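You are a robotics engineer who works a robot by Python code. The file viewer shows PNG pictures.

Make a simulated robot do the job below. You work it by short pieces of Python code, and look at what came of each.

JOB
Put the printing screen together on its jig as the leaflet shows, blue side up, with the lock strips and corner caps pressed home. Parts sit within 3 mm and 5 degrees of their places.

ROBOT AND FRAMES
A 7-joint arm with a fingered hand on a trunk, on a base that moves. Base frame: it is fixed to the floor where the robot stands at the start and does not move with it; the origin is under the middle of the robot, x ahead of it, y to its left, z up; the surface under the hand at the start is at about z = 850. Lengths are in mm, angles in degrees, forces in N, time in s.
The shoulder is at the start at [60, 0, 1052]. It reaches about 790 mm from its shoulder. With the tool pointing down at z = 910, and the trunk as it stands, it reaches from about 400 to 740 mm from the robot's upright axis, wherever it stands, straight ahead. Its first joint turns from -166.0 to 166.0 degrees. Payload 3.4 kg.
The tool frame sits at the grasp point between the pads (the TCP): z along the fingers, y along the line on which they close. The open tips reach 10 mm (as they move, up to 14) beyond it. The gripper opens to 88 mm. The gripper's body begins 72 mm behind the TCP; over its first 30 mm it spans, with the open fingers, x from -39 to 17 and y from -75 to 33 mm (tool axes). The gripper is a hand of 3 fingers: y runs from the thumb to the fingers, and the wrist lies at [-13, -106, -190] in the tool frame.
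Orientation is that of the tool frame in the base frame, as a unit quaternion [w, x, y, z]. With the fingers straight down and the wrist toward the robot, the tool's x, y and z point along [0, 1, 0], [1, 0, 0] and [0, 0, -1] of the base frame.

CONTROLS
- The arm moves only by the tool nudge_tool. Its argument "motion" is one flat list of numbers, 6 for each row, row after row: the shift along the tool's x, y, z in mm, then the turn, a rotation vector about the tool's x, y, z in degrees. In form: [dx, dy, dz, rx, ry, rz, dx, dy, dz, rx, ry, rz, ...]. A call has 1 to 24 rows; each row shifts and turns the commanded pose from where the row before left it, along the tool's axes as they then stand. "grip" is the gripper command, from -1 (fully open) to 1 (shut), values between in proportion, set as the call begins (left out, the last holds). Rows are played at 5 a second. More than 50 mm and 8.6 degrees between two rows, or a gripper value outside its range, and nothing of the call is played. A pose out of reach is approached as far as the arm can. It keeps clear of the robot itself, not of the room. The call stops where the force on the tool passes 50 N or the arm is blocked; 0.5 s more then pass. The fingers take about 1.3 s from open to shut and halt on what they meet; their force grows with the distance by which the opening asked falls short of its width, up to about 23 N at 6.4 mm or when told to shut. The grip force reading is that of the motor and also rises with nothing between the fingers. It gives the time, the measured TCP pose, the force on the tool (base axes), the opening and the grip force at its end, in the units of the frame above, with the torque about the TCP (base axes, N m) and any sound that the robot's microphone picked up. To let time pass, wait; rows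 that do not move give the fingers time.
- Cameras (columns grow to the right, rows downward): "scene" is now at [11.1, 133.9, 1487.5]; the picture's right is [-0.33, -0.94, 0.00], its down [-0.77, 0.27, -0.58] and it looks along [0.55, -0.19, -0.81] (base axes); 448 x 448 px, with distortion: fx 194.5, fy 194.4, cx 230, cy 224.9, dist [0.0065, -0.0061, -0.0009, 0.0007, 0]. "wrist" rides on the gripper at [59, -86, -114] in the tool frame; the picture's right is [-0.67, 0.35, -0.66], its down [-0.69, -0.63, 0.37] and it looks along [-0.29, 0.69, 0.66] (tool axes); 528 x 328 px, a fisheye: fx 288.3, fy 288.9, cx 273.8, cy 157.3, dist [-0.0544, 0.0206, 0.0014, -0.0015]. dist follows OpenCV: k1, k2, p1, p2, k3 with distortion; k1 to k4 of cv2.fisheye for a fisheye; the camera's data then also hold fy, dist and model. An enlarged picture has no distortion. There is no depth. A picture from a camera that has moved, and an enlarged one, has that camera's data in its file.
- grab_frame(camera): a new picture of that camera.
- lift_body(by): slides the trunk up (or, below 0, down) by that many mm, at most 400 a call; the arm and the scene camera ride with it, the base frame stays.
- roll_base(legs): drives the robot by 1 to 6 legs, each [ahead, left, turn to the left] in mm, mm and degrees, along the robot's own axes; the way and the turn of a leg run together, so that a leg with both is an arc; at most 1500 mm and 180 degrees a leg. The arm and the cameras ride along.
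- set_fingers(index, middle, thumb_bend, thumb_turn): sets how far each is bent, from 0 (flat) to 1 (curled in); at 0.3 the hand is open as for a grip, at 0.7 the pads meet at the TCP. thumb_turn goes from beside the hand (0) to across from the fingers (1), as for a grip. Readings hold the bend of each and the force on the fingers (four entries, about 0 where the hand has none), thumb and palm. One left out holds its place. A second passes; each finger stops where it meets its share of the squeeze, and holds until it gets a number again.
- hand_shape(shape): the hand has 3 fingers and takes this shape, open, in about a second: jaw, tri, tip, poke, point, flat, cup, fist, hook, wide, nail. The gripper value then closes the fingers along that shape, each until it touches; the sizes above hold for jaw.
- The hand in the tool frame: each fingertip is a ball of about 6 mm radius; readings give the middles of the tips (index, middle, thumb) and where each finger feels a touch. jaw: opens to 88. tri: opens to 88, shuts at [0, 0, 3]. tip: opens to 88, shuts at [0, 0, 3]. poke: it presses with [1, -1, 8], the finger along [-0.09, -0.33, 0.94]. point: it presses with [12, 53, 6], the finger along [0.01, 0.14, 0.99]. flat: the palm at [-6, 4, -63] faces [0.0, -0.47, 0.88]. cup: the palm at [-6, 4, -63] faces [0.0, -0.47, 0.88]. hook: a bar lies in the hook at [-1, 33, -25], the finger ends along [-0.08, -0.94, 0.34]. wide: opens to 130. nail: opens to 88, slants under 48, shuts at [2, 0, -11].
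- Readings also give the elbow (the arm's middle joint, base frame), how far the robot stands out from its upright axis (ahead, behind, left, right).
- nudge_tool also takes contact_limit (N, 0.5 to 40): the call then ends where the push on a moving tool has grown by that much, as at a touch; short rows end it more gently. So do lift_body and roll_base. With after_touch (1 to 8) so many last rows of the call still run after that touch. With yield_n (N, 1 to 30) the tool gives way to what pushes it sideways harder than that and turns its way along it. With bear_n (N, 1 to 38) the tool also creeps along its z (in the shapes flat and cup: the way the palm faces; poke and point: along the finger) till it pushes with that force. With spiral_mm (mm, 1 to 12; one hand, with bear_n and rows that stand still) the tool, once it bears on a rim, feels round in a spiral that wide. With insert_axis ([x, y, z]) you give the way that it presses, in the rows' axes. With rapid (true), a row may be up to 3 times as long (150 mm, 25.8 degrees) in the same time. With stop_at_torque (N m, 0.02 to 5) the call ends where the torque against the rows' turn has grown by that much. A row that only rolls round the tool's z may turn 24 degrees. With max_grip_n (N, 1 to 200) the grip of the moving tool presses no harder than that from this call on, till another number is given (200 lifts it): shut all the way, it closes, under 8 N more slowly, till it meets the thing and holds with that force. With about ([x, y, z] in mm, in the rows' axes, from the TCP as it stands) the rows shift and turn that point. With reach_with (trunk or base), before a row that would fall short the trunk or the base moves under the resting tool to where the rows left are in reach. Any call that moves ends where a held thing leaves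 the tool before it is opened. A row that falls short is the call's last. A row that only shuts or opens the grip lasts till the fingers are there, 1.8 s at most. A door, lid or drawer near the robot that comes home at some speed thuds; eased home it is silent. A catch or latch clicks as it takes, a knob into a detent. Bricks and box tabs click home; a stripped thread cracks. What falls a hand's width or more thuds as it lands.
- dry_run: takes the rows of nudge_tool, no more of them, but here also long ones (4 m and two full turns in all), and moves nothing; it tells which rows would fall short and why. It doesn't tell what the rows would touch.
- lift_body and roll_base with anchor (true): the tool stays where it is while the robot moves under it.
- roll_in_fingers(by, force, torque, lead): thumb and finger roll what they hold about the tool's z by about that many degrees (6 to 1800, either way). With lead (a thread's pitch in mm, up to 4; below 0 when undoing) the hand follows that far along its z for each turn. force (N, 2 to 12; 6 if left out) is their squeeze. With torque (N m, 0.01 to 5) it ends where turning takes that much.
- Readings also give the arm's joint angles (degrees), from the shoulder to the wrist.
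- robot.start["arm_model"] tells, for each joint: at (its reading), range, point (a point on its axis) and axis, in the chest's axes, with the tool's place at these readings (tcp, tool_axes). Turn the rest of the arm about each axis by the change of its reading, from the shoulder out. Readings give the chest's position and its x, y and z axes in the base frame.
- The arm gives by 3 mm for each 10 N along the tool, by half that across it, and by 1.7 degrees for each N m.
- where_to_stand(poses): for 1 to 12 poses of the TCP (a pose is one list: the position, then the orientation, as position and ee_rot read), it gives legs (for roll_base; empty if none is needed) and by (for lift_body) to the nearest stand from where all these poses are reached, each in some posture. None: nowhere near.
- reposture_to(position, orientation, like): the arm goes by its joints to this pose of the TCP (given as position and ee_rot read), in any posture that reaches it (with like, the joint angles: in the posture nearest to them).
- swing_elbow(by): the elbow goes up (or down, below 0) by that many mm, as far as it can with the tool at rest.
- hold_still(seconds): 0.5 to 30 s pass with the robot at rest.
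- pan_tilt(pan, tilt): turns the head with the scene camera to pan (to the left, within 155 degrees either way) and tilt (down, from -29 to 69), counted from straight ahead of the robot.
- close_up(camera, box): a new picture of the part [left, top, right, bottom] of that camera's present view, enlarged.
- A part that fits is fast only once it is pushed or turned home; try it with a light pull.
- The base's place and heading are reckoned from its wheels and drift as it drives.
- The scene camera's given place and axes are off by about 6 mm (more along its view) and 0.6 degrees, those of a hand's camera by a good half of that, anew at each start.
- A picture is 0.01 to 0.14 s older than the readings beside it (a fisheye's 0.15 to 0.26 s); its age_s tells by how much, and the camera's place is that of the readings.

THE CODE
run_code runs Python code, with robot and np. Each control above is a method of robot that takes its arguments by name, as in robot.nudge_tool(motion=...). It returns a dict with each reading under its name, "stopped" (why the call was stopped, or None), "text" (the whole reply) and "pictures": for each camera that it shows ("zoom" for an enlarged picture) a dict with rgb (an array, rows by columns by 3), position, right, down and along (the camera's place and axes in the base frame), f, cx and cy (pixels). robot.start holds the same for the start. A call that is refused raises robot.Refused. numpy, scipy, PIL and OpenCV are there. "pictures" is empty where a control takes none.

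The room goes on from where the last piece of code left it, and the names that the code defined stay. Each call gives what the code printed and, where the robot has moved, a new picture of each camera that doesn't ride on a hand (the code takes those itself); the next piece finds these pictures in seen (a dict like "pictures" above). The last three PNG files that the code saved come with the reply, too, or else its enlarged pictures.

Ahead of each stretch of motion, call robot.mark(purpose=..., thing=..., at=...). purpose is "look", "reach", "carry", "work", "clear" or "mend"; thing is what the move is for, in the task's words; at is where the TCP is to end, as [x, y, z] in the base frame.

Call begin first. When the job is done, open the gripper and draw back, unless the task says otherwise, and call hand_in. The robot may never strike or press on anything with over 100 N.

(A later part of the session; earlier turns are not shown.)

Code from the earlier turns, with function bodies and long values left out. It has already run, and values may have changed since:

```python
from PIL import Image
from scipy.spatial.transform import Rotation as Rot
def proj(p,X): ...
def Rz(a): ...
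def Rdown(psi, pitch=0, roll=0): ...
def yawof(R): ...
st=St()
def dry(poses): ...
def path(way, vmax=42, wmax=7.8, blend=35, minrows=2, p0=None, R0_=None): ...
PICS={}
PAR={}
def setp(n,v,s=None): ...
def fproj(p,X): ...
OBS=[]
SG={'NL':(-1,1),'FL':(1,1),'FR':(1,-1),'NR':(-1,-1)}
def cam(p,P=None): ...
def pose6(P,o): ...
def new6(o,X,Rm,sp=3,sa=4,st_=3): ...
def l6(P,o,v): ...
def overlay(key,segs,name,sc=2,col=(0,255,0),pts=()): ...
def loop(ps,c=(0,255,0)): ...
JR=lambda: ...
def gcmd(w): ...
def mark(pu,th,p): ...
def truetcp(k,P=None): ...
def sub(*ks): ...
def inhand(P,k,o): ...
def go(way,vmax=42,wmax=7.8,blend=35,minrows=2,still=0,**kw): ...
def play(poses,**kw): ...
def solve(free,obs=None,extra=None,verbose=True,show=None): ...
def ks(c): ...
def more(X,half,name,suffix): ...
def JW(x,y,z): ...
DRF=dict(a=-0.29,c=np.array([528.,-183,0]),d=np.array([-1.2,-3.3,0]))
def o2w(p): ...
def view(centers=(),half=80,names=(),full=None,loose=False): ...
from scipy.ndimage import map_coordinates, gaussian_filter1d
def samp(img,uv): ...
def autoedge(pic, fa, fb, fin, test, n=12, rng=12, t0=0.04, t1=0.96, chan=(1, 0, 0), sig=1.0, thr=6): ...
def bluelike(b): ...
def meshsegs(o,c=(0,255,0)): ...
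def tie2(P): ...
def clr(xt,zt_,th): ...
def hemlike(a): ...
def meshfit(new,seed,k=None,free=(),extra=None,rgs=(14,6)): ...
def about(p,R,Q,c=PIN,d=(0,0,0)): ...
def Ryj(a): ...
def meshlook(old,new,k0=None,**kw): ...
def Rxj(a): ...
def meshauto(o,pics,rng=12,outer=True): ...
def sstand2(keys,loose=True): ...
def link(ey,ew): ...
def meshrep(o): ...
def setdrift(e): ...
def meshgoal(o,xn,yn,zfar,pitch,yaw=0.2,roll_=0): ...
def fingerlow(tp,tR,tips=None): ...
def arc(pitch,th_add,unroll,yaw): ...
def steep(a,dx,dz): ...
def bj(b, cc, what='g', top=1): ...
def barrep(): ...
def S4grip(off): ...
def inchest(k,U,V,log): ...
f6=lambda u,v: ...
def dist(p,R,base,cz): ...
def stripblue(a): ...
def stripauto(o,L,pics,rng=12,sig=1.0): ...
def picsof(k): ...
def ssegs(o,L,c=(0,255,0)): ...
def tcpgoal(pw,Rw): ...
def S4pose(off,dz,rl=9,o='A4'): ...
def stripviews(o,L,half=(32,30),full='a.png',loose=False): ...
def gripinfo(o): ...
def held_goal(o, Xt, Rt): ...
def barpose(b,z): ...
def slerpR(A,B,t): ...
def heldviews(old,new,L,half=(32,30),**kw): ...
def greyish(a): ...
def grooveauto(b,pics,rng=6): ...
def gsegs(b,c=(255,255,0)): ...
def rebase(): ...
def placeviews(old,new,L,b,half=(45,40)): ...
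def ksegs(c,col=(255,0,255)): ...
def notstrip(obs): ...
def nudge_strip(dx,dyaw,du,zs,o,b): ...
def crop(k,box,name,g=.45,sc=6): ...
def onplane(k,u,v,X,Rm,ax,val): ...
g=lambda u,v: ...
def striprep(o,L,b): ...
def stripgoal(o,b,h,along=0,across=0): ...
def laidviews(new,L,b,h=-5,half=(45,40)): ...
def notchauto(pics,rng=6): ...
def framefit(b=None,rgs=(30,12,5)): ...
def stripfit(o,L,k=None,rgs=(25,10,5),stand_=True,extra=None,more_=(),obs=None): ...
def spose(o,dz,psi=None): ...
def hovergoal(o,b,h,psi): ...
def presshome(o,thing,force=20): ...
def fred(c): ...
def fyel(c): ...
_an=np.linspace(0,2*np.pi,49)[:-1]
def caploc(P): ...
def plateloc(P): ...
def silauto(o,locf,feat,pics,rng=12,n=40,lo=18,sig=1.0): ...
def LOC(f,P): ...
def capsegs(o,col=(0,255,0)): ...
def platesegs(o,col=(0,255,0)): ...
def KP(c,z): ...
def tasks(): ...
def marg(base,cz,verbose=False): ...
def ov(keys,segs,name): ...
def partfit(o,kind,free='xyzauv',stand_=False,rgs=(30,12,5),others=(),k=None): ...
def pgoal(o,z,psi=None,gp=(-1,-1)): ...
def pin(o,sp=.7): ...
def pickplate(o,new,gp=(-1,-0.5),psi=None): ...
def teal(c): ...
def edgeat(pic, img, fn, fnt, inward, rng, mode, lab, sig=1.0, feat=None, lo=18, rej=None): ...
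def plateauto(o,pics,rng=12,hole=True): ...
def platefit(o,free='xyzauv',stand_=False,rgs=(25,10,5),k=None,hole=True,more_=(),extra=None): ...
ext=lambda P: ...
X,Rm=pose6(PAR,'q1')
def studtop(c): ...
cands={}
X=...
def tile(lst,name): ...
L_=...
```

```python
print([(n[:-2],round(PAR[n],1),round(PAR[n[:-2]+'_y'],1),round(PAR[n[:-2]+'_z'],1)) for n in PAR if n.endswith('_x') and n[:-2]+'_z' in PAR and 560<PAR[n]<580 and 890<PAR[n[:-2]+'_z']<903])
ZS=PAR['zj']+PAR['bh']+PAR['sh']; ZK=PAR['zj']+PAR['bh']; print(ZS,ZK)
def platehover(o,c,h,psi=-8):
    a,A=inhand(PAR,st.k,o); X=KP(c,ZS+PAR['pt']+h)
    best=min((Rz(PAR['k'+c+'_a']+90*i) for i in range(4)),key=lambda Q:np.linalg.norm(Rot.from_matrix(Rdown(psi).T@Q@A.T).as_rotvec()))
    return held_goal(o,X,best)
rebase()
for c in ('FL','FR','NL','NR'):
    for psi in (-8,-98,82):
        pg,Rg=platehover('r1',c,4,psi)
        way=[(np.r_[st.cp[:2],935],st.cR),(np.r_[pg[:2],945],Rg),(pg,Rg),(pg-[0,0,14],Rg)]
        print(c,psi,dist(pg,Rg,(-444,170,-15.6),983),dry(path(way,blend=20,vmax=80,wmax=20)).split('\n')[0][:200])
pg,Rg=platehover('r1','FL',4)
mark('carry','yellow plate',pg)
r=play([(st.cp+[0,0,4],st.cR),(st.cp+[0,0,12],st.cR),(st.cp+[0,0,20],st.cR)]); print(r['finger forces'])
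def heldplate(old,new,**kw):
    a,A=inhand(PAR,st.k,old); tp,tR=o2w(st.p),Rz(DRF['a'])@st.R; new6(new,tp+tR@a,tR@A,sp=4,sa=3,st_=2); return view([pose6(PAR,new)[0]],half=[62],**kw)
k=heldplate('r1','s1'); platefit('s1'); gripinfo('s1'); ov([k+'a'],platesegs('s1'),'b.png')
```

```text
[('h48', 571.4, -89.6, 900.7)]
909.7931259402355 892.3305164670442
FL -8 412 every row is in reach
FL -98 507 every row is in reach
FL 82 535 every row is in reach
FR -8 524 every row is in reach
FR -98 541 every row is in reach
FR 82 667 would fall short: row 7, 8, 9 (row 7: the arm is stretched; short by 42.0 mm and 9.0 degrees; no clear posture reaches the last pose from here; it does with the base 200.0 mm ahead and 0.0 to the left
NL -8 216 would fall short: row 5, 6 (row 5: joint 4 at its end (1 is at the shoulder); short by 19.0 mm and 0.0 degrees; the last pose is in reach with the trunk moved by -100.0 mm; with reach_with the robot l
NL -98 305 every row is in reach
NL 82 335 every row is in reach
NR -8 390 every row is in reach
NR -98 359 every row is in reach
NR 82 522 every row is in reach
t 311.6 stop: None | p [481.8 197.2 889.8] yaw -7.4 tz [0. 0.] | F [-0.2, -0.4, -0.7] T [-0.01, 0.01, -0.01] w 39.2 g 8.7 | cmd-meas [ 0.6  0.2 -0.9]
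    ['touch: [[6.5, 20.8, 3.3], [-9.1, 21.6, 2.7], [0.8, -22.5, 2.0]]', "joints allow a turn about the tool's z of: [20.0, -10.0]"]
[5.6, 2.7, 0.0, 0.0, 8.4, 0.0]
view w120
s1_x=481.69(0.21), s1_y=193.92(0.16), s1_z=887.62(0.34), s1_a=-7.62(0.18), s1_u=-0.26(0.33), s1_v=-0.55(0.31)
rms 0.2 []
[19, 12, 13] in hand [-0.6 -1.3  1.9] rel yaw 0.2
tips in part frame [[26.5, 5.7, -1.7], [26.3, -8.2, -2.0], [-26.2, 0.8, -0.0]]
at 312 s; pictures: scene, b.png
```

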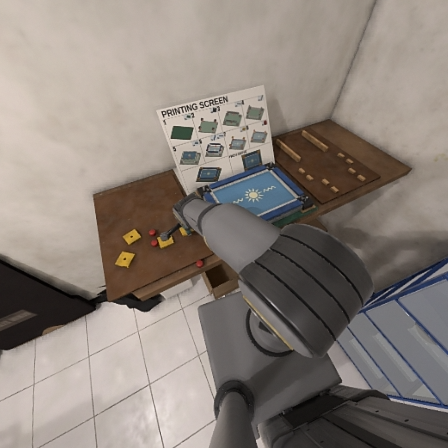

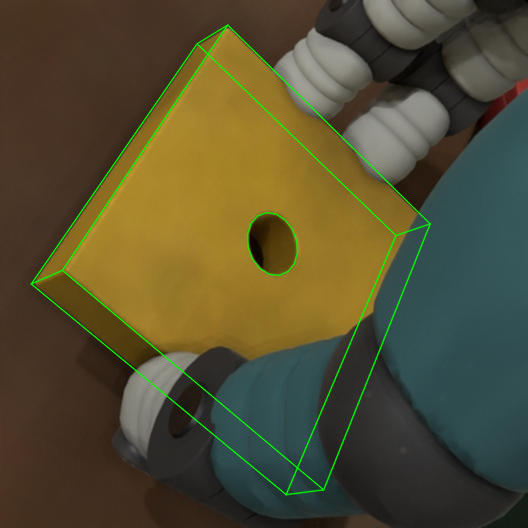

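```python
STR={'F':('h48','AL'),'N':('M1','AL'),'L':('G3','AS'),'R':('G2','AS')}
def cornerviews(c):
    k=st.k; ck=cam(PICS[k]); X=KP(c,ZK); n=0
    # close-ups on what lies around the corner and is in view
    sx,sy=SG[c]; tg=[JW(sx*110,sy*150,0)[:2],JW(sx*80,sy*120,0)[:2],JW(sx*100,sy*60,0)[:2],JW(sx*20,sy*138,0)[:2],JW(sx*87,0,0)[:2],JW(-sx*80,sy*120,0)[:2]]
    for s_,t in zip('bcdefg',tg):
        u=proj(ck,np.r_[t,ZK])[0]
        if 5<u[0]<330 and 5<u[1]<320 and (np.r_[t,ZK]-ck['position'])@ck['along']>20: more(u,60 if s_=='b' else 45,None,s_)
def cornerfit(c,rgs=(25,10,5),notch=False,strips=None):
    k=st.k; pics=picsof(k); sl=[STR[b] for b in (strips or c)]
    for rg in rgs:
        n=meshauto('m13',pics,rg,outer=False); q=notchauto(pics,rg) if notch else 0; m=[stripauto(o,L,pics,rg) for o,L in sl]
        labs=['auto']+['auto'+o for o,L in sl]
        solve(st.S,[x for x in sub(k) if x[5] in labs],verbose=rg==rgs[-1],show=st.S[:3]+st.S[5:])
    print('mesh',n,'notch',q,'strips',m)
def platerep(o,c):
    X=l6(PAR,o,[0,0,-PAR['pt']]); d=JR().T@(X-KP(c,ZS))
    print('hole bottom vs stud top (jig x,y,up)',d.round(2),'dyaw %.1f u %.1f v %.1f'%((PAR[o+'_a']-PAR['k'+c+'_a']+45)%90-45,PAR[o+'_u'],PAR[o+'_v']),'above block %.1f'%(X[2]-ZK)); return d
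def cornersegs(c): return ksegs(c)+sum([ssegs(*STR[b],(255,255,0)) for b in c],[])+meshsegs('m13')[:4]
def platelook(old,new,c):
    k=heldplate(old,new); cornerviews(c); cornerfit(c); platefit(new); d=platerep(new,c)
    overlay(k,cornersegs(c)+platesegs(new),'a.png'); ov([k+'a',k+'b'],cornersegs(c)+platesegs(new),'b.png'); return d
rebase()
pg,Rg=platehover('s1','FL',5)
mark('carry','yellow plate',pg)
r=go([(np.r_[st.cp[:2]*.85+pg[:2]*.15,940],st.cR),(np.r_[pg[:2],943],Rg),(pg,Rg)],blend=18,vmax=36); print(r['joint angles'])
platelook('s1','t1','FL')
```

```text
t 313.8 stop: None | p [593.   62.2 922. ] yaw -7.9 tz [-0.8  0.2] | F [0.2, -0.5, -0.4] T [0.0, 0.01, -0.02] w 39.2 g 9.3 | cmd-meas [0.8 1.2 2.3]
    ['touch: [[5.9, 21.1, 3.0], [-9.0, 20.4, 2.4], [0.4, -22.6, 2.3]]', "joints allow a turn about the tool's z of: [120.0, -110.0]"]
[38.2, 22.0, 50.3, 101.9, -30.4, 29.6, 18.6]
view w121
e121_dx=1.54(0.08), e121_dy=-3.71(0.10), e121_dz=1.58(0.21), e121_rz=-0.43(0.04)
rms 0.54 [('w121', 'autoh48', [-3.2, 0.0]), ('w121d', 'autoh48', [-2.8, 0.0])]
mesh 38 notch 0 strips [18, 48]
t1_x=593.27(0.18), t1_y=58.75(0.16), t1_z=921.58(0.31), t1_a=-8.12(0.28), t1_u=-0.17(0.46), t1_v=0.35(0.29)
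rms 0.26 []
[29, 6, 26] in hand [-0.4 -1.3  1.8] rel yaw 0.2
hole bottom vs stud top (jig x,y,up) [ 1.1 -0.3  4.2] dyaw -0.1 u -0.2 v 0.3 above block 21.7
at 314 s; pictures: scene, a.png, b.png
```

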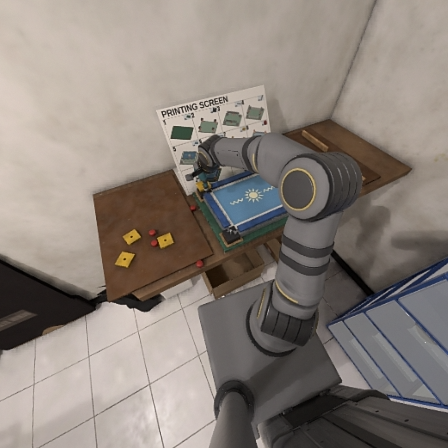

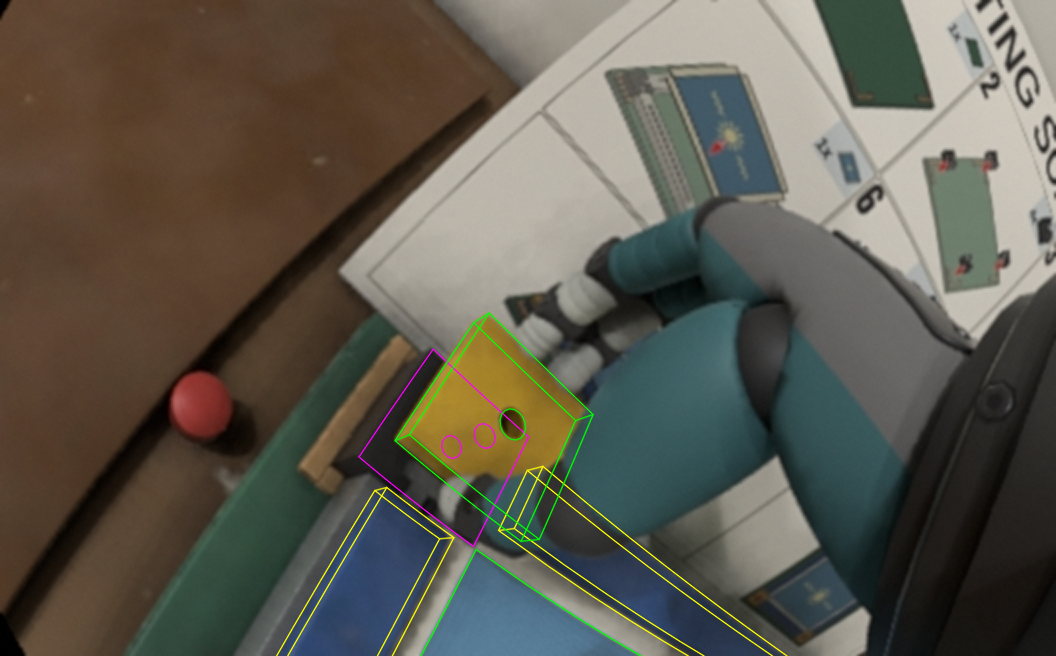

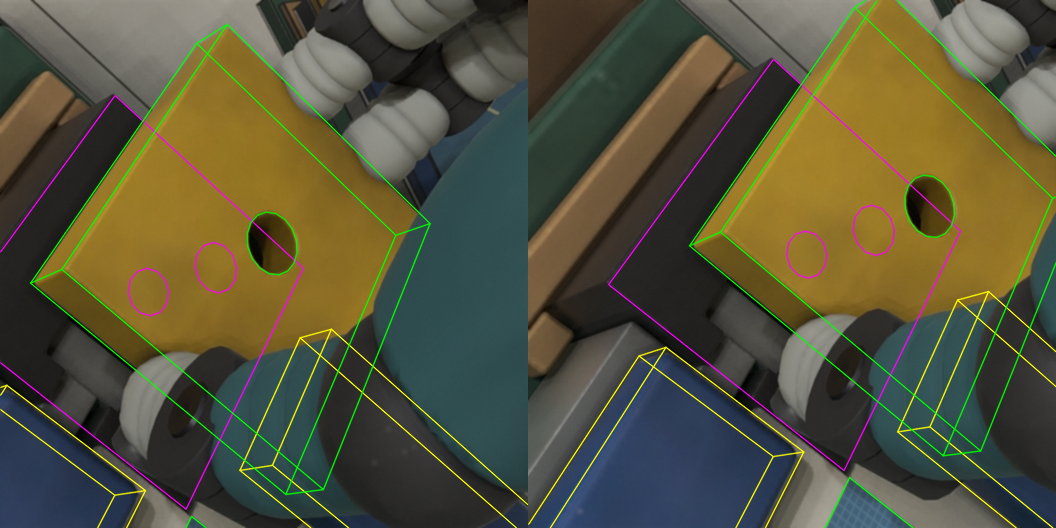

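```python
def thread(o,c,d,zend=901.0):
    rebase(); p0=st.cp.copy(); R=Rz(-((PAR[o+'_a']-PAR['k'+c+'_a']+45)%90-45))@st.cR
    p1=p0+JR()@[-d[0],-d[1],0]+[0,0,-max(d[2]-2.5,.5)]; p2=np.r_[p1[:2],p0[2]-d[2]-(ZS-zend)]
    n=int(np.ceil((p1[2]-p2[2])/2.2)); mark('carry','yellow plate',p2)
    r=play([(p1,R)]+[(p1+(p2-p1)*t,R) for t in np.arange(1,n+1)/n],contact_limit=2.5); print(r['finger forces'],r['touch']); return r
r=thread('t1','FL',platerep('t1','FL'))
d=platelook('t1','u1','FL')
```

```text
hole bottom vs stud top (jig x,y,up) [ 1.1 -0.3  4.2] dyaw -0.1 u -0.2 v 0.3 above block 21.7
t 316.0 stop: stopped in row 7: the force on the tool changed by as much as was asked; the commanded pose now lies on the row's line, as far along as the tool got | p [592.8  65.  911.5] yaw -7.9 tz [-0.8  0.2] | F [-0.2, 0.2, 0.7] T [-0.01, 0.04, -0.03] w 39.1 g 9.4 | cmd-meas [ 1.  -1.7 -0.7]
    ['touch: [[6.1, 21.4, 3.5], [-9.3, 21.2, 3.8], [0.6, -23.7, 3.4]]', "joints allow a turn about the tool's z of: [120.0, -110.0]", "stopped in row 7: the force on the tool changed by as much as was asked; the commanded pose now lies on the row's line, as far along as the tool got"]
[5.4, 2.5, 0.0, 0.0, 9.2, 0.0] [[6.1, 21.4, 3.5], [-9.3, 21.2, 3.8], [0.6, -23.7, 3.4]]
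view w122
e122_dx=0.28(0.07), e122_dy=-4.23(0.10), e122_dz=-0.83(0.19), e122_rz=-0.42(0.04)
rms 0.44 []
mesh 33 notch 0 strips [15, 40]
u1_x=591.39(0.17), u1_y=60.49(0.14), u1_z=909.80(0.30), u1_a=-8.57(0.23), u1_u=-0.66(0.40), u1_v=1.35(0.27)
rms 0.57 [('w122a', 'autou1', [-4.8, 0.0])]
[34, 7, 18] in hand [-0.  -2.2  0.6] rel yaw -0.3
hole bottom vs stud top (jig x,y,up) [-1.1  1.1 -7.6] dyaw -0.6 u -0.7 v 1.3 above block 9.9
at 316 s; pictures: scene, a.png, b.png
```

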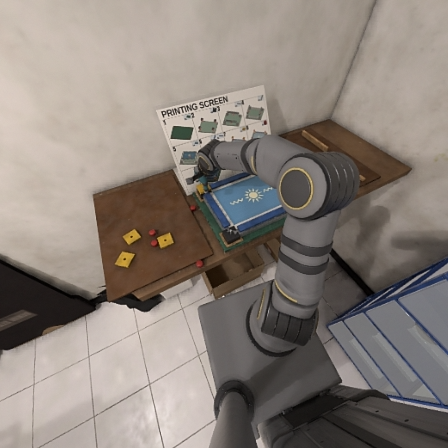

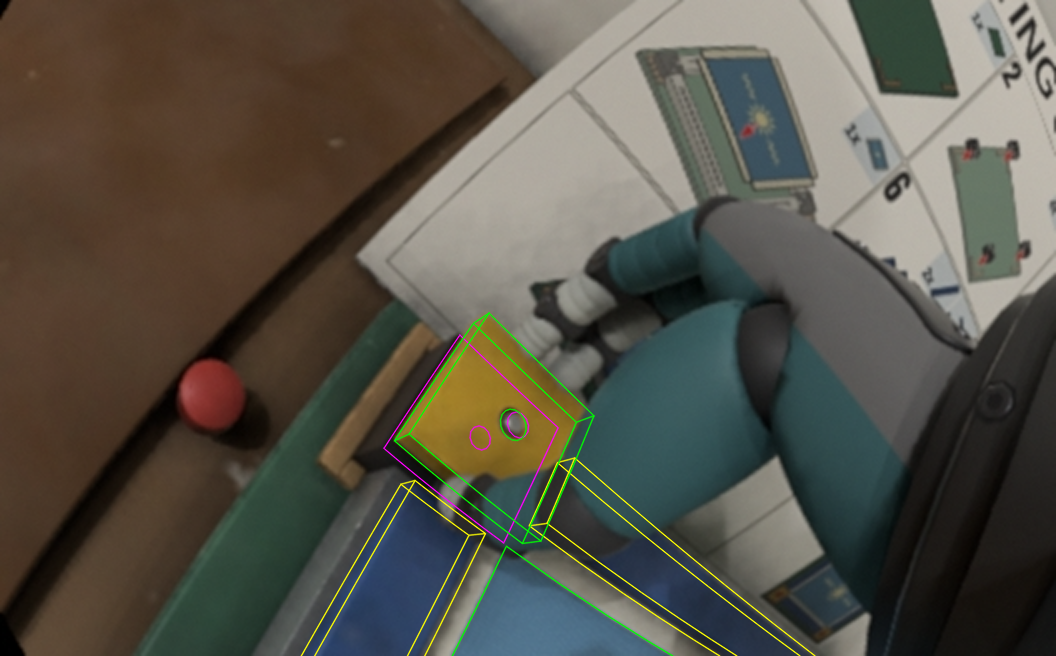

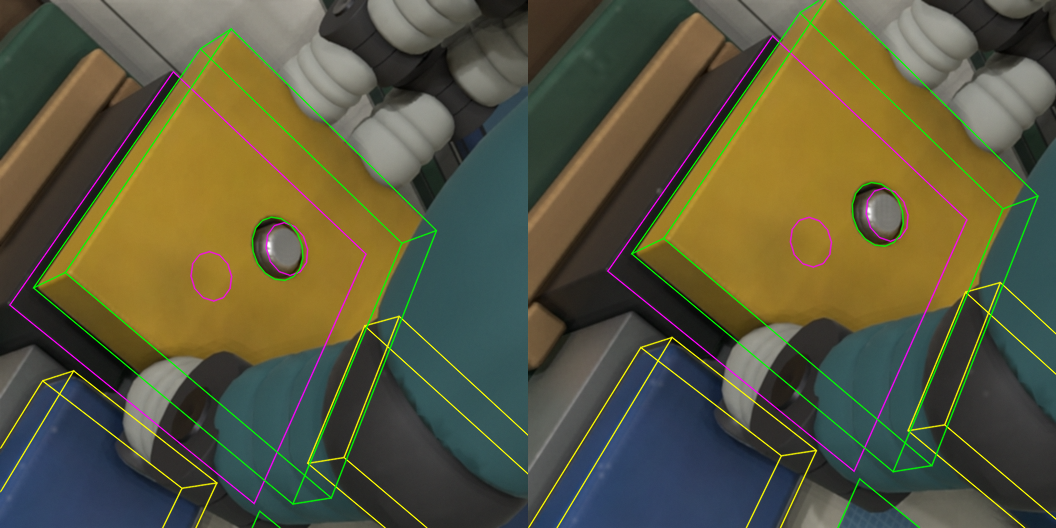

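```python
def letplate(c,new):
    rebase(); mark('clear','yellow plate',st.cp+[0,0,30])
    play([(st.cp+[0,0,.8],st.cR)]*2,grip=gcmd(58))
    new6(new,KP(c,ZK+PAR['pt']),Rz(PAR['k'+c+'_a']),sp=1,sa=5,st_=2)
    k=view([pose6(PAR,new)[0]],half=[62]); cornerviews(c); cornerfit(c); platefit(new,hole=False); d=platerep(new,c)
    overlay(k,cornersegs(c),'a.png'); ov([k+'a'],platesegs(new),'b.png')
letplate('FL','PFL')
```

```text
t 317.4 stop: None | p [591.9  63.  911.9] yaw -7.9 tz [-0.8  0.2] | F [0.5, -0.3, 0.1] T [0.01, 0.02, -0.01] w 54.1 g 0.1 | cmd-meas [ 1.9  1.1 -0.8]
    ["joints allow a turn about the tool's z of: [120.0, -110.0]"]
view w123
e123_dx=1.52(0.08), e123_dy=-3.19(0.09), e123_dz=-0.75(0.19), e123_rz=-0.27(0.04)
rms 0.51 []
mesh 28 notch 0 strips [14, 40]
PFL_x=591.89(0.14), PFL_y=59.88(0.11), PFL_z=900.50(0.26), PFL_a=-96.86(0.14), PFL_u=-0.22(0.24), PFL_v=-0.06(0.26)
rms 0.19 []
[58, 12, 0] in hand [-0.2 -1.1 10.4] rel yaw 1.3
hole bottom vs stud top (jig x,y,up) [ -0.4   0.7 -16.9] dyaw 1.1 u -0.2 v -0.1 above block 0.6
at 317 s; pictures: scene, a.png, b.png
```

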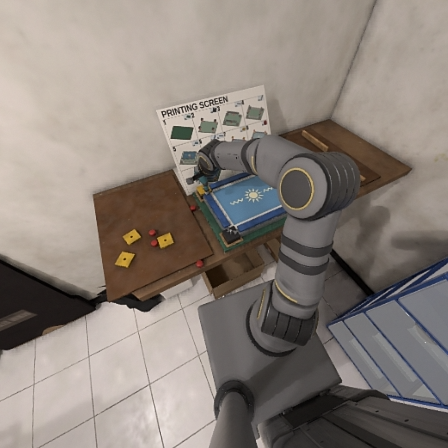

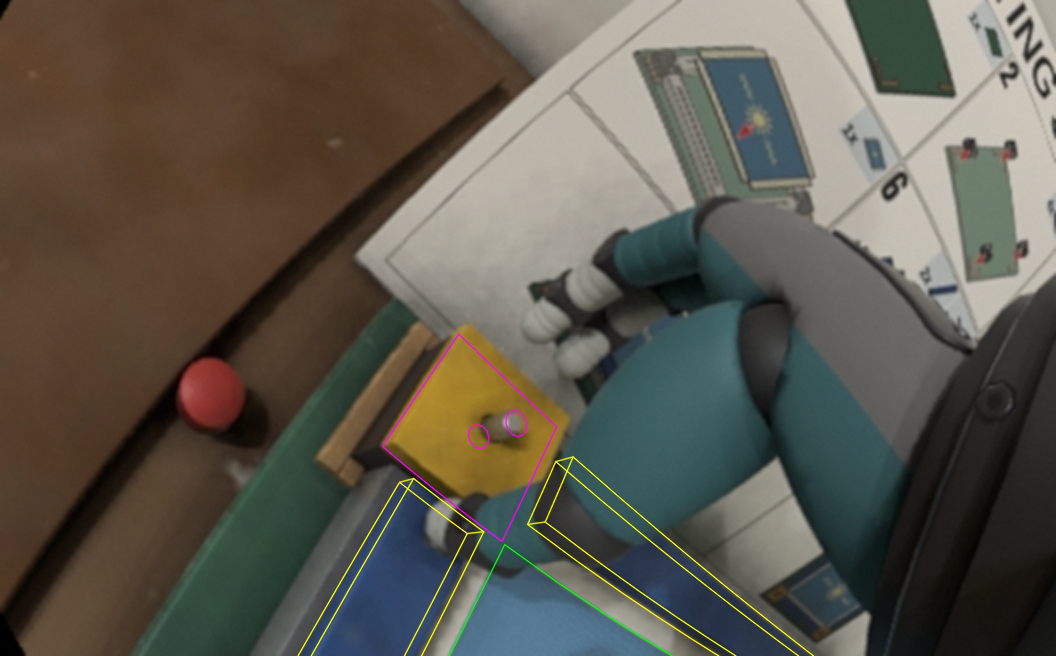

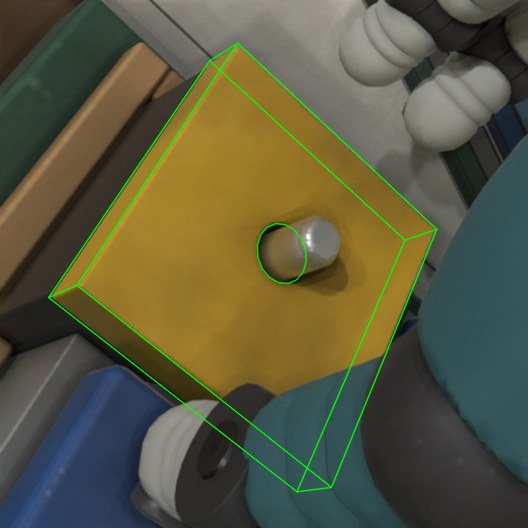

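```python
def toplate(o,psi=None,gp=(-1,-.5),others=(),zc=938):
    rebase(); pg,Rg=pgoal(o,892,psi,gp)
    ps=path([(np.r_[st.cp[:2],zc],st.cR),(np.r_[pg[:2],zc],Rg),(pg,Rg)],blend=20); t=dry(ps+[(pg-[0,0,24],Rg)]); print(t.split('\n')[0])
    if 'every row' not in t: return
    mark('reach','yellow plate',pg)
    r=play(ps,grip=gcmd(60)); print(r['joint angles'])
    pin(o); k=view([pose6(PAR,o)[0]],half=[62]); platefit(o,'xyza',True); gripinfo(o)
    overlay(k,sum([platesegs(q) if q[0]=='q' else capsegs(q) for q in (o,)+tuple(others)],[]),'a.png'); ov([k+'a'],platesegs(o),'b.png')
setdrift(st.e)
toplate('q2',gp=(0.5,-.5),others=('c2','c3','q3','q4'))
```

```text
every row is in reach
t 320.0 stop: None | p [491.5 274.  894.2] yaw -7.5 tz [0. 0.] | F [0.2, -0.4, -0.3] T [-0.01, 0.02, 0.01] w 56.1 g 0.1 | cmd-meas [ 0.3 -1.5 -2.2]
    ["joints allow a turn about the tool's z of: [160.0, -10.0]"]
[31.3, 5.7, 74.0, 125.3, -53.0, 31.1, 74.1]
view w124
e124_dx=2.52(0.65), e124_dy=-3.98(0.67), e124_dz=0.34(0.29), q2_x=493.94(0.64), q2_y=270.61(0.66), q2_z=866.24(0.20), q2_a=-8.05(0.16)
rms 0.48 [('w124a', 'autoq2', [-3.1, 0.0]), ('w124a', 'autoq2', [-3.0, 0.0])]
[27, 13, 12] in hand [ 1.3 -0.3 27.5] rel yaw -0.2
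tips in part frame [[34.3, 5.0, 24.0], [34.9, -11.0, 24.9], [-35.0, -1.7, 25.0]]
at 320 s; pictures: scene, a.png, b.png
```

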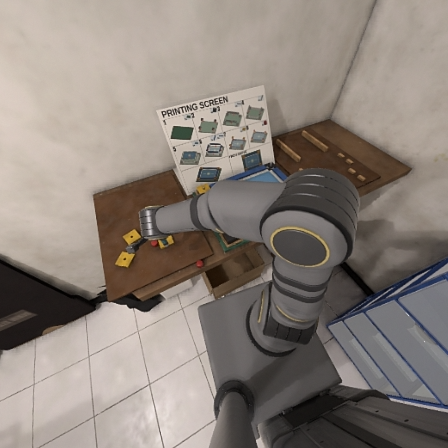

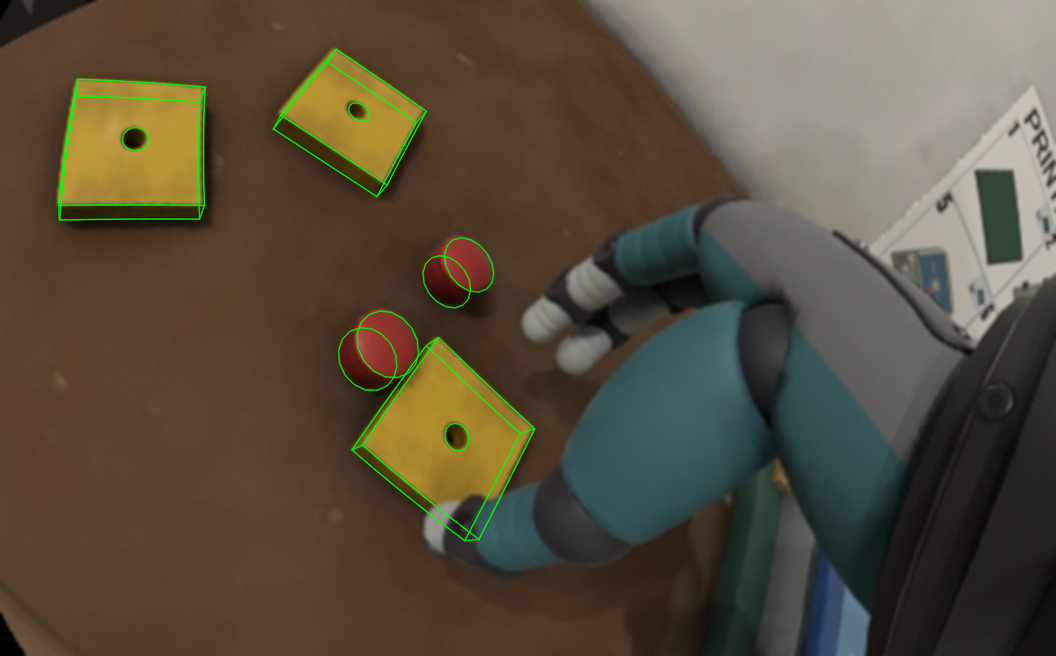

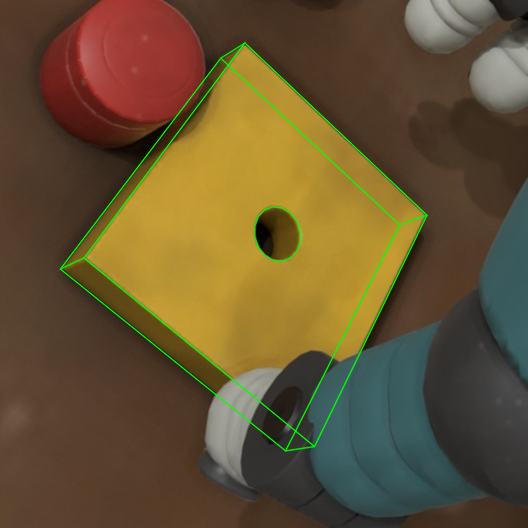

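```python
def pickplate(o,new,gp=(-1,-0.5),psi=None):
    rebase()
    p1,Rg=pgoal(o,872,psi,gp); p2,_=pgoal(o,866,psi,gp); print(p1-st.cp)
    ps=path([(p1,Rg)],vmax=12)+[(p1+(p2-p1)*t,Rg) for t in (.25,.5,.75,1)]
    t=dry(ps)
    if 'every row' not in t: print(t); return
    mark('reach','yellow plate',p1-[0,0,3])
    r=play(ps,contact_limit=2.5); print(r['finger forces'],r['touch'])
    if st.p[2]>873.5: print('stopped high'); return
    r=play([(st.cp,st.cR)],grip=1,max_grip_n=9); print(r['fingertips'],r['finger forces'])
    X,Rm=pose6(PAR,o); new6(new,X,Rm,sp=3,sa=3,st_=2)
    k=view([X],half=[62],full='a.png'); platefit(new); gripinfo(new); ov([k+'a'],platesegs(new),'b.png')
pickplate('q2','r2',gp=(0,-.5))
```

```text
[  0.4   1.2 -21.7]
t 322.4 stop: stopped in row 7: the force on the tool changed by as much as was asked; the commanded pose now lies on the row's line, as far along as the tool got | p [491.7 273.9 868.2] yaw -7.9 tz [ 0.3 -0.2] | F [0.2, 0.3, 2.5] T [-0.04, -0.08, -0.03] w 56.8 g 0.0 | cmd-meas [ 0.2 -0.6 -0.7]
    ['touch: [-, [-8.7, 35.5, 9.8], -]', "joints allow a turn about the tool's z of: [170.0, -230.0]", "stopped in row 7: the force on the tool changed by as much as was asked; the commanded pose now lies on the row's line, as far along as the tool got"]
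[0.0, 2.5, 0.0, 0.0, 0.1, 0.1] [None, [-8.7, 35.5, 9.8], None]
t 323.8 stop: None | p [492.  274.1 868.1] yaw -7.9 tz [ 0.2 -0.2] | F [-0.1, 0.6, 2.0] T [0.01, -0.03, 0.01] w 39.8 g 8.7 | cmd-meas [-0.1 -0.8 -0.6]
    ['mean force: [0.48, -0.07, 1.53]', 'touch: [[5.3, 22.7, 4.0], [-9.1, 22.5, 2.5], [-0.3, -22.0, 2.2]]', "joints allow a turn about the tool's z of: [170.0, -230.0]"]
[[4.5, 25.3, 3.1], [-9.0, 26.4, 2.9], [-0.6, -26.5, 2.0]] [5.5, 2.3, 0.0, 0.0, 7.4, 0.0]
view w125
r2_x=493.75(0.22), r2_y=270.79(0.18), r2_z=865.79(0.37), r2_a=-8.05(0.20), r2_u=-0.21(0.37), r2_v=-0.44(0.33)
rms 0.56 []
[19, 11, 13] in hand [-0.3 -0.7  2.6] rel yaw 0.1
tips in part frame [[26.0, 4.7, -0.6], [27.1, -8.8, -0.4], [-25.8, -0.3, 0.7]]
at 324 s; pictures: scene, a.png, b.png
```

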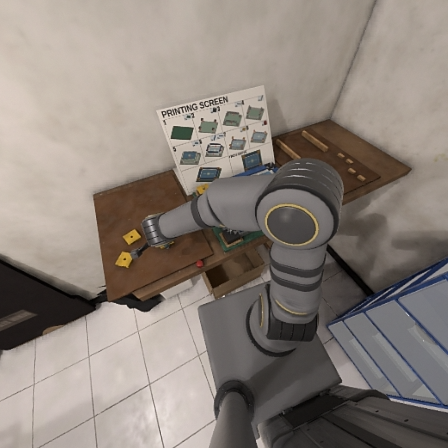

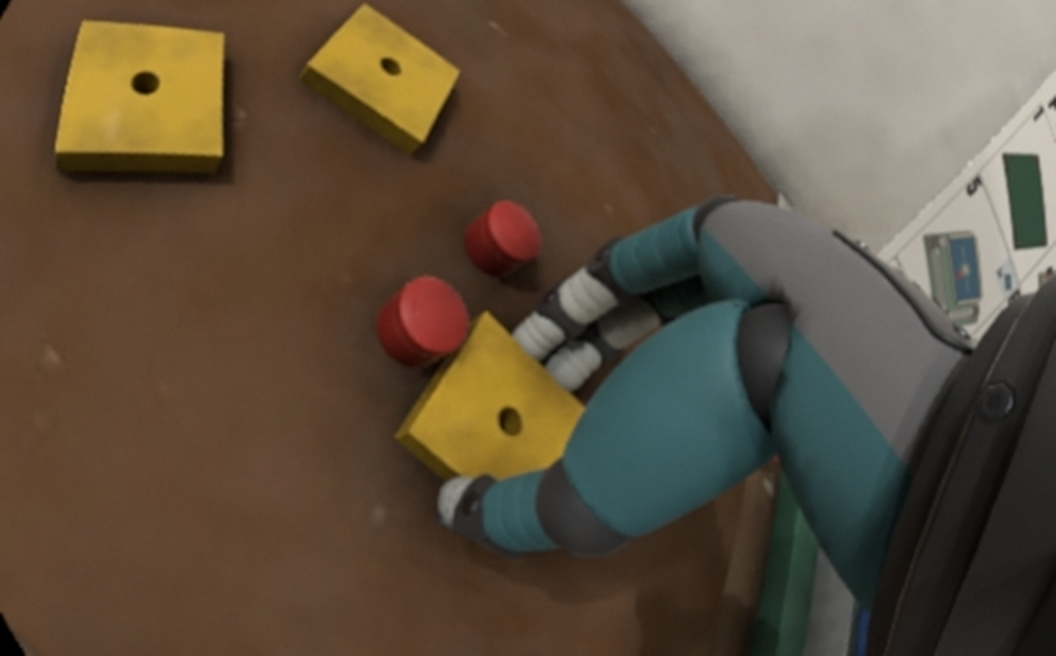

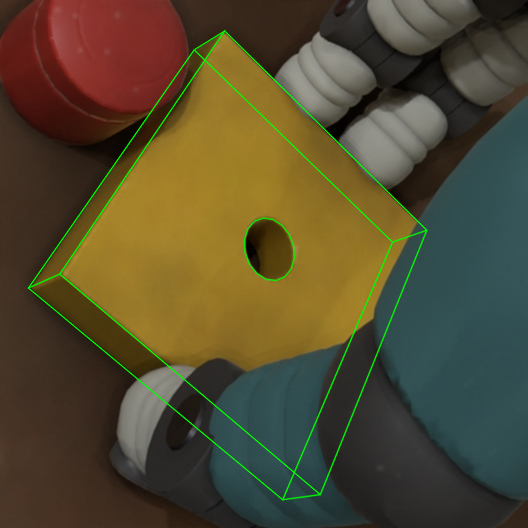

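```python
def carryplate(o,new,c,psi=-8,away=(0,0,0),zc=943,run=True):
    rebase(); pg,Rg=platehover(o,c,5,psi); aw=np.array(away,float)
    first=[(st.cp+[0,0,4]+aw*.25,st.cR),(st.cp+[0,0,12]+aw*.6,st.cR),(st.cp+[0,0,24]+aw,st.cR)]
    f=min(.15,40/np.linalg.norm((pg-st.cp)[:2]))
    ps=first+path([(np.r_[st.cp[:2]*(1-f)+pg[:2]*f,zc-2],slerpR(st.cR,Rg,f)),(np.r_[pg[:2],zc],Rg),(pg,Rg)],blend=18,vmax=40,p0=first[-1][0],R0_=st.cR)
    t=dry(ps+[(pg-[0,0,14],Rg)]); print(len(ps),t.split('\n')[0])
    if 'every row' not in t or not run: return
    mark('carry','yellow plate',pg); r=play(ps); print(r['joint angles'],r['finger forces'])
    return platelook(o,new,c)
d=carryplate('r2','t2','FR',away=JR()@[0,-4,0])
```

```text
19 every row is in reach
t 328.8 stop: None | p [ 549.6 -234.4  924.1] yaw -8.3 tz [-0.1  0.3] | F [0.0, -0.1, -0.5] T [0.0, -0.02, 0.04] w 39.2 g 9.4 | cmd-meas [ 1.3 -0.2  0.9]
    ['touch: [[5.1, 22.3, 2.9], [-8.7, 22.6, 3.1], [-0.7, -22.8, 2.0]]', "joints allow a turn about the tool's z of: [100.0, -30.0]"]
[41.3, 42.3, 16.4, 62.8, 15.8, 48.0, -47.1] [5.5, 2.7, 0.1, 0.0, 8.2, 0.0]
view w126
e126_dx=-1.34(0.07), e126_dy=-4.38(0.06), e126_dz=-1.73(0.17), e126_rz=-0.46(0.04)
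rms 0.58 [('w126b', 'autoh48', [-4.4, 0.0]), ('w126a', 'autoh48', [-3.1, 0.0])]
mesh 62 notch 0 strips [64, 32]
t2_x=548.73(0.15), t2_y=-238.91(0.12), t2_z=920.27(0.25), t2_a=-8.46(0.14), t2_u=-0.66(0.27), t2_v=0.08(0.24)
rms 0.28 []
[38, 19, 26] in hand [ 0.2 -0.6  1.9] rel yaw 0.2
hole bottom vs stud top (jig x,y,up) [-1.3 -1.5  2.9] dyaw -0.1 u -0.7 v 0.1 above block 20.4
at 329 s; pictures: scene, a.png, b.png
```

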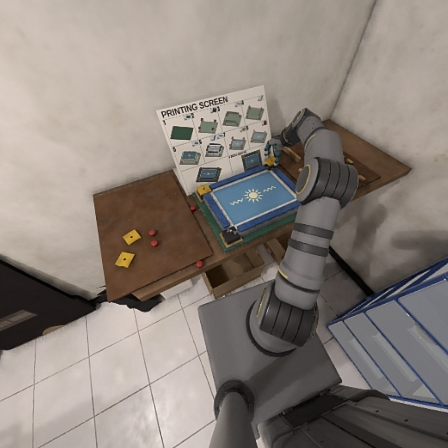

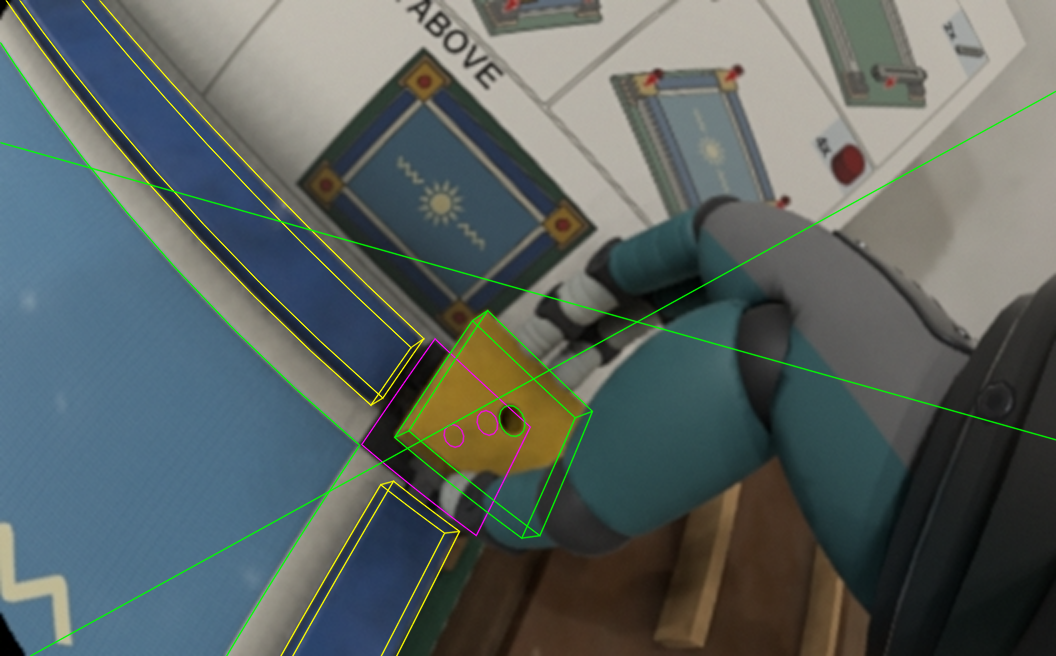

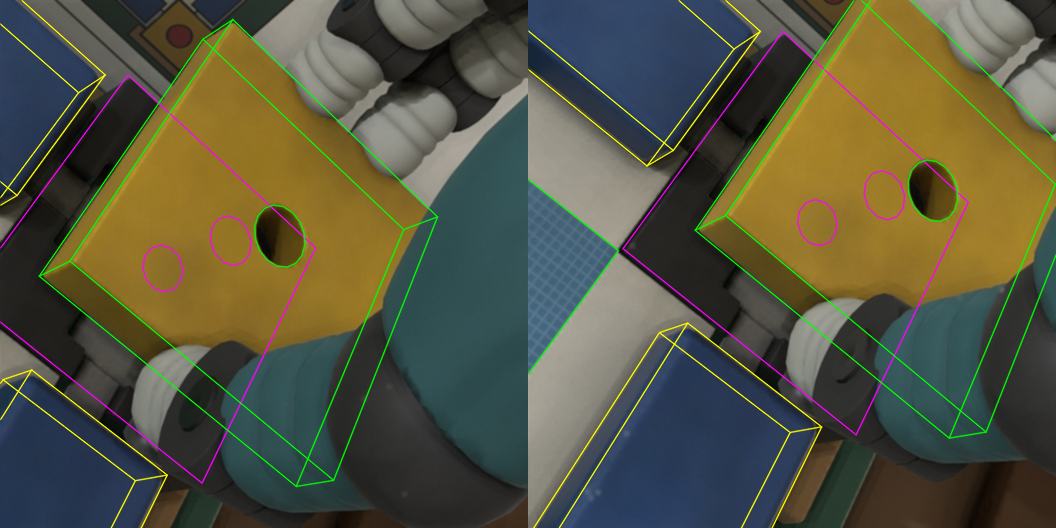

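```python
def cornersegs(c): return ksegs(c)+sum([ssegs(*STR[b],(255,255,0)) for b in c],[])
r=thread('t2','FR',d*[.9,.9,1])
d=platelook('t2','u2','FR')
```

```text
t 330.3 stop: stopped in row 5: the force on the tool changed by as much as was asked; the commanded pose now lies on the row's line, as far along as the tool got | p [ 551.9 -232.1  920.6] yaw -8.3 tz [-0.1  0.3] | F [-0.1, -0.5, 1.6] T [0.0, 0.0, 0.0] w 38.8 g 8.9 | cmd-meas [-1.4 -2.9 -0.7]
    ['touch: [[5.1, 22.2, 2.5], [-9.1, 21.8, 3.2], [0.3, -22.0, 2.6]]', "joints allow a turn about the tool's z of: [100.0, -30.0]", "stopped in row 5: the force on the tool changed by as much as was asked; the commanded pose now lies on the row's line, as far along as the tool got"]
[5.8, 2.9, 0.0, 0.0, 8.5, 0.0] [[5.1, 22.2, 2.5], [-9.1, 21.8, 3.2], [0.3, -22.0, 2.6]]
view w127
e127_dx=-1.65(0.07), e127_dy=-4.04(0.06), e127_dz=-1.16(0.16), e127_rz=-0.42(0.04)
rms 0.57 [('w127a', 'autoh48', [-4.5, 0.0])]
mesh 63 notch 0 strips [67, 29]
u2_x=550.24(0.15), u2_y=-236.00(0.11), u2_z=917.46(0.24), u2_a=-8.41(0.13), u2_u=-2.99(0.27), u2_v=0.14(0.23)
rms 0.29 [('w127a', 'autou2', [2.7, 0.0])]
[37, 23, 28] in hand [ 0.3 -0.7  1.6] rel yaw 0.2
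hole bottom vs stud top (jig x,y,up) [-0.2  1.3  0.1] dyaw -0.0 u -3.0 v 0.1 above block 17.6
at 330 s; pictures: scene, a.png, b.png
```

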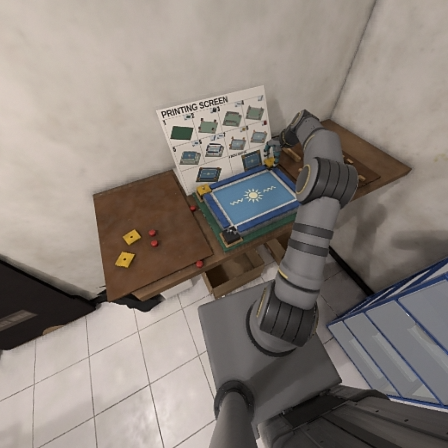

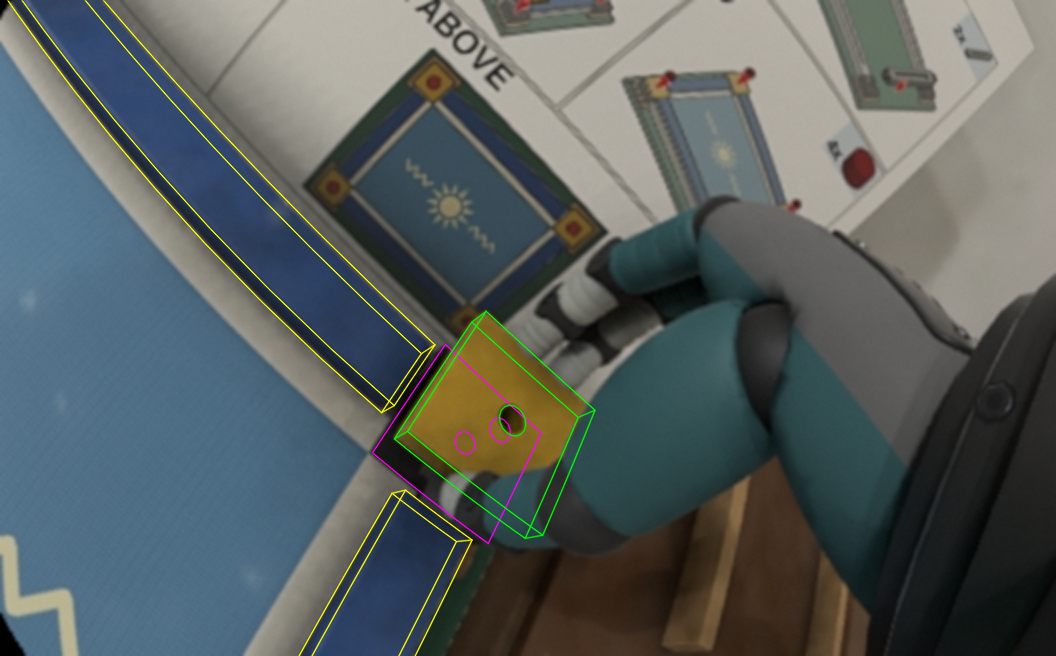

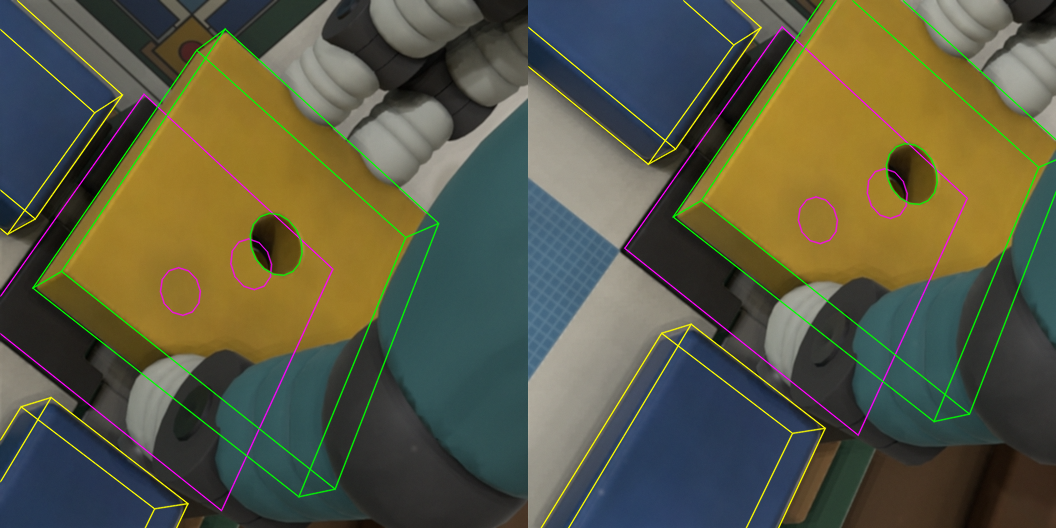

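```python
def rethread(o,c,d,zend=901.0,up=.4):
    rebase(); p0=st.cp.copy(); R=st.cR.copy()
    p1=p0+JR()@[-d[0],-d[1],0]+[0,0,up]; p2=np.r_[p1[:2],p0[2]-d[2]-(ZS-zend)+.6]
    n=int(np.ceil((p1[2]-p2[2])/2.0)); mark('carry','yellow plate',p2)
    r=play([(p1,R),(p1-[0,0,.5],R)]+[(p1+(p2-p1)*t,R) for t in np.arange(1,n+1)/n],contact_limit=2.5); print(r['finger forces'],r['touch']); return r
r=rethread('u2','FR',d)
d=platelook('u2','v2_','FR')
```

```text
t 332.1 stop: None | p [ 552.  -233.6  910.9] yaw -8.3 tz [-0.1  0.3] | F [1.7, -0.5, -0.2] T [-0.02, -0.01, -0.02] w 38.7 g 8.9 | cmd-meas [-1.2 -1.1 -0.2]
    ['touch: [[5.1, 21.8, 3.1], [-9.4, 21.9, 4.4], [0.5, -21.4, 2.4]]', "joints allow a turn about the tool's z of: [100.0, -30.0]"]
[5.6, 2.7, 0.1, 0.1, 8.4, 0.0] [[5.1, 21.8, 3.1], [-9.4, 21.9, 4.4], [0.5, -21.4, 2.4]]
view w128
e128_dx=-1.08(0.08), e128_dy=-3.82(0.06), e128_dz=1.50(0.17), e128_rz=-0.40(0.04)
rms 0.48 []
mesh 59 notch 0 strips [74, 22]
v2__x=550.15(0.15), v2__y=-237.95(0.12), v2__z=910.33(0.26), v2__a=-7.80(0.19), v2__u=0.54(0.31), v2__v=0.52(0.23)
rms 0.43 []
[41, 17, 24] in hand [-0.2 -0.4  2.2] rel yaw 0.8
hole bottom vs stud top (jig x,y,up) [-0.1 -0.2 -7. ] dyaw 0.6 u 0.5 v 0.5 above block 10.4
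at 332 s; pictures: scene, a.png, b.png
```

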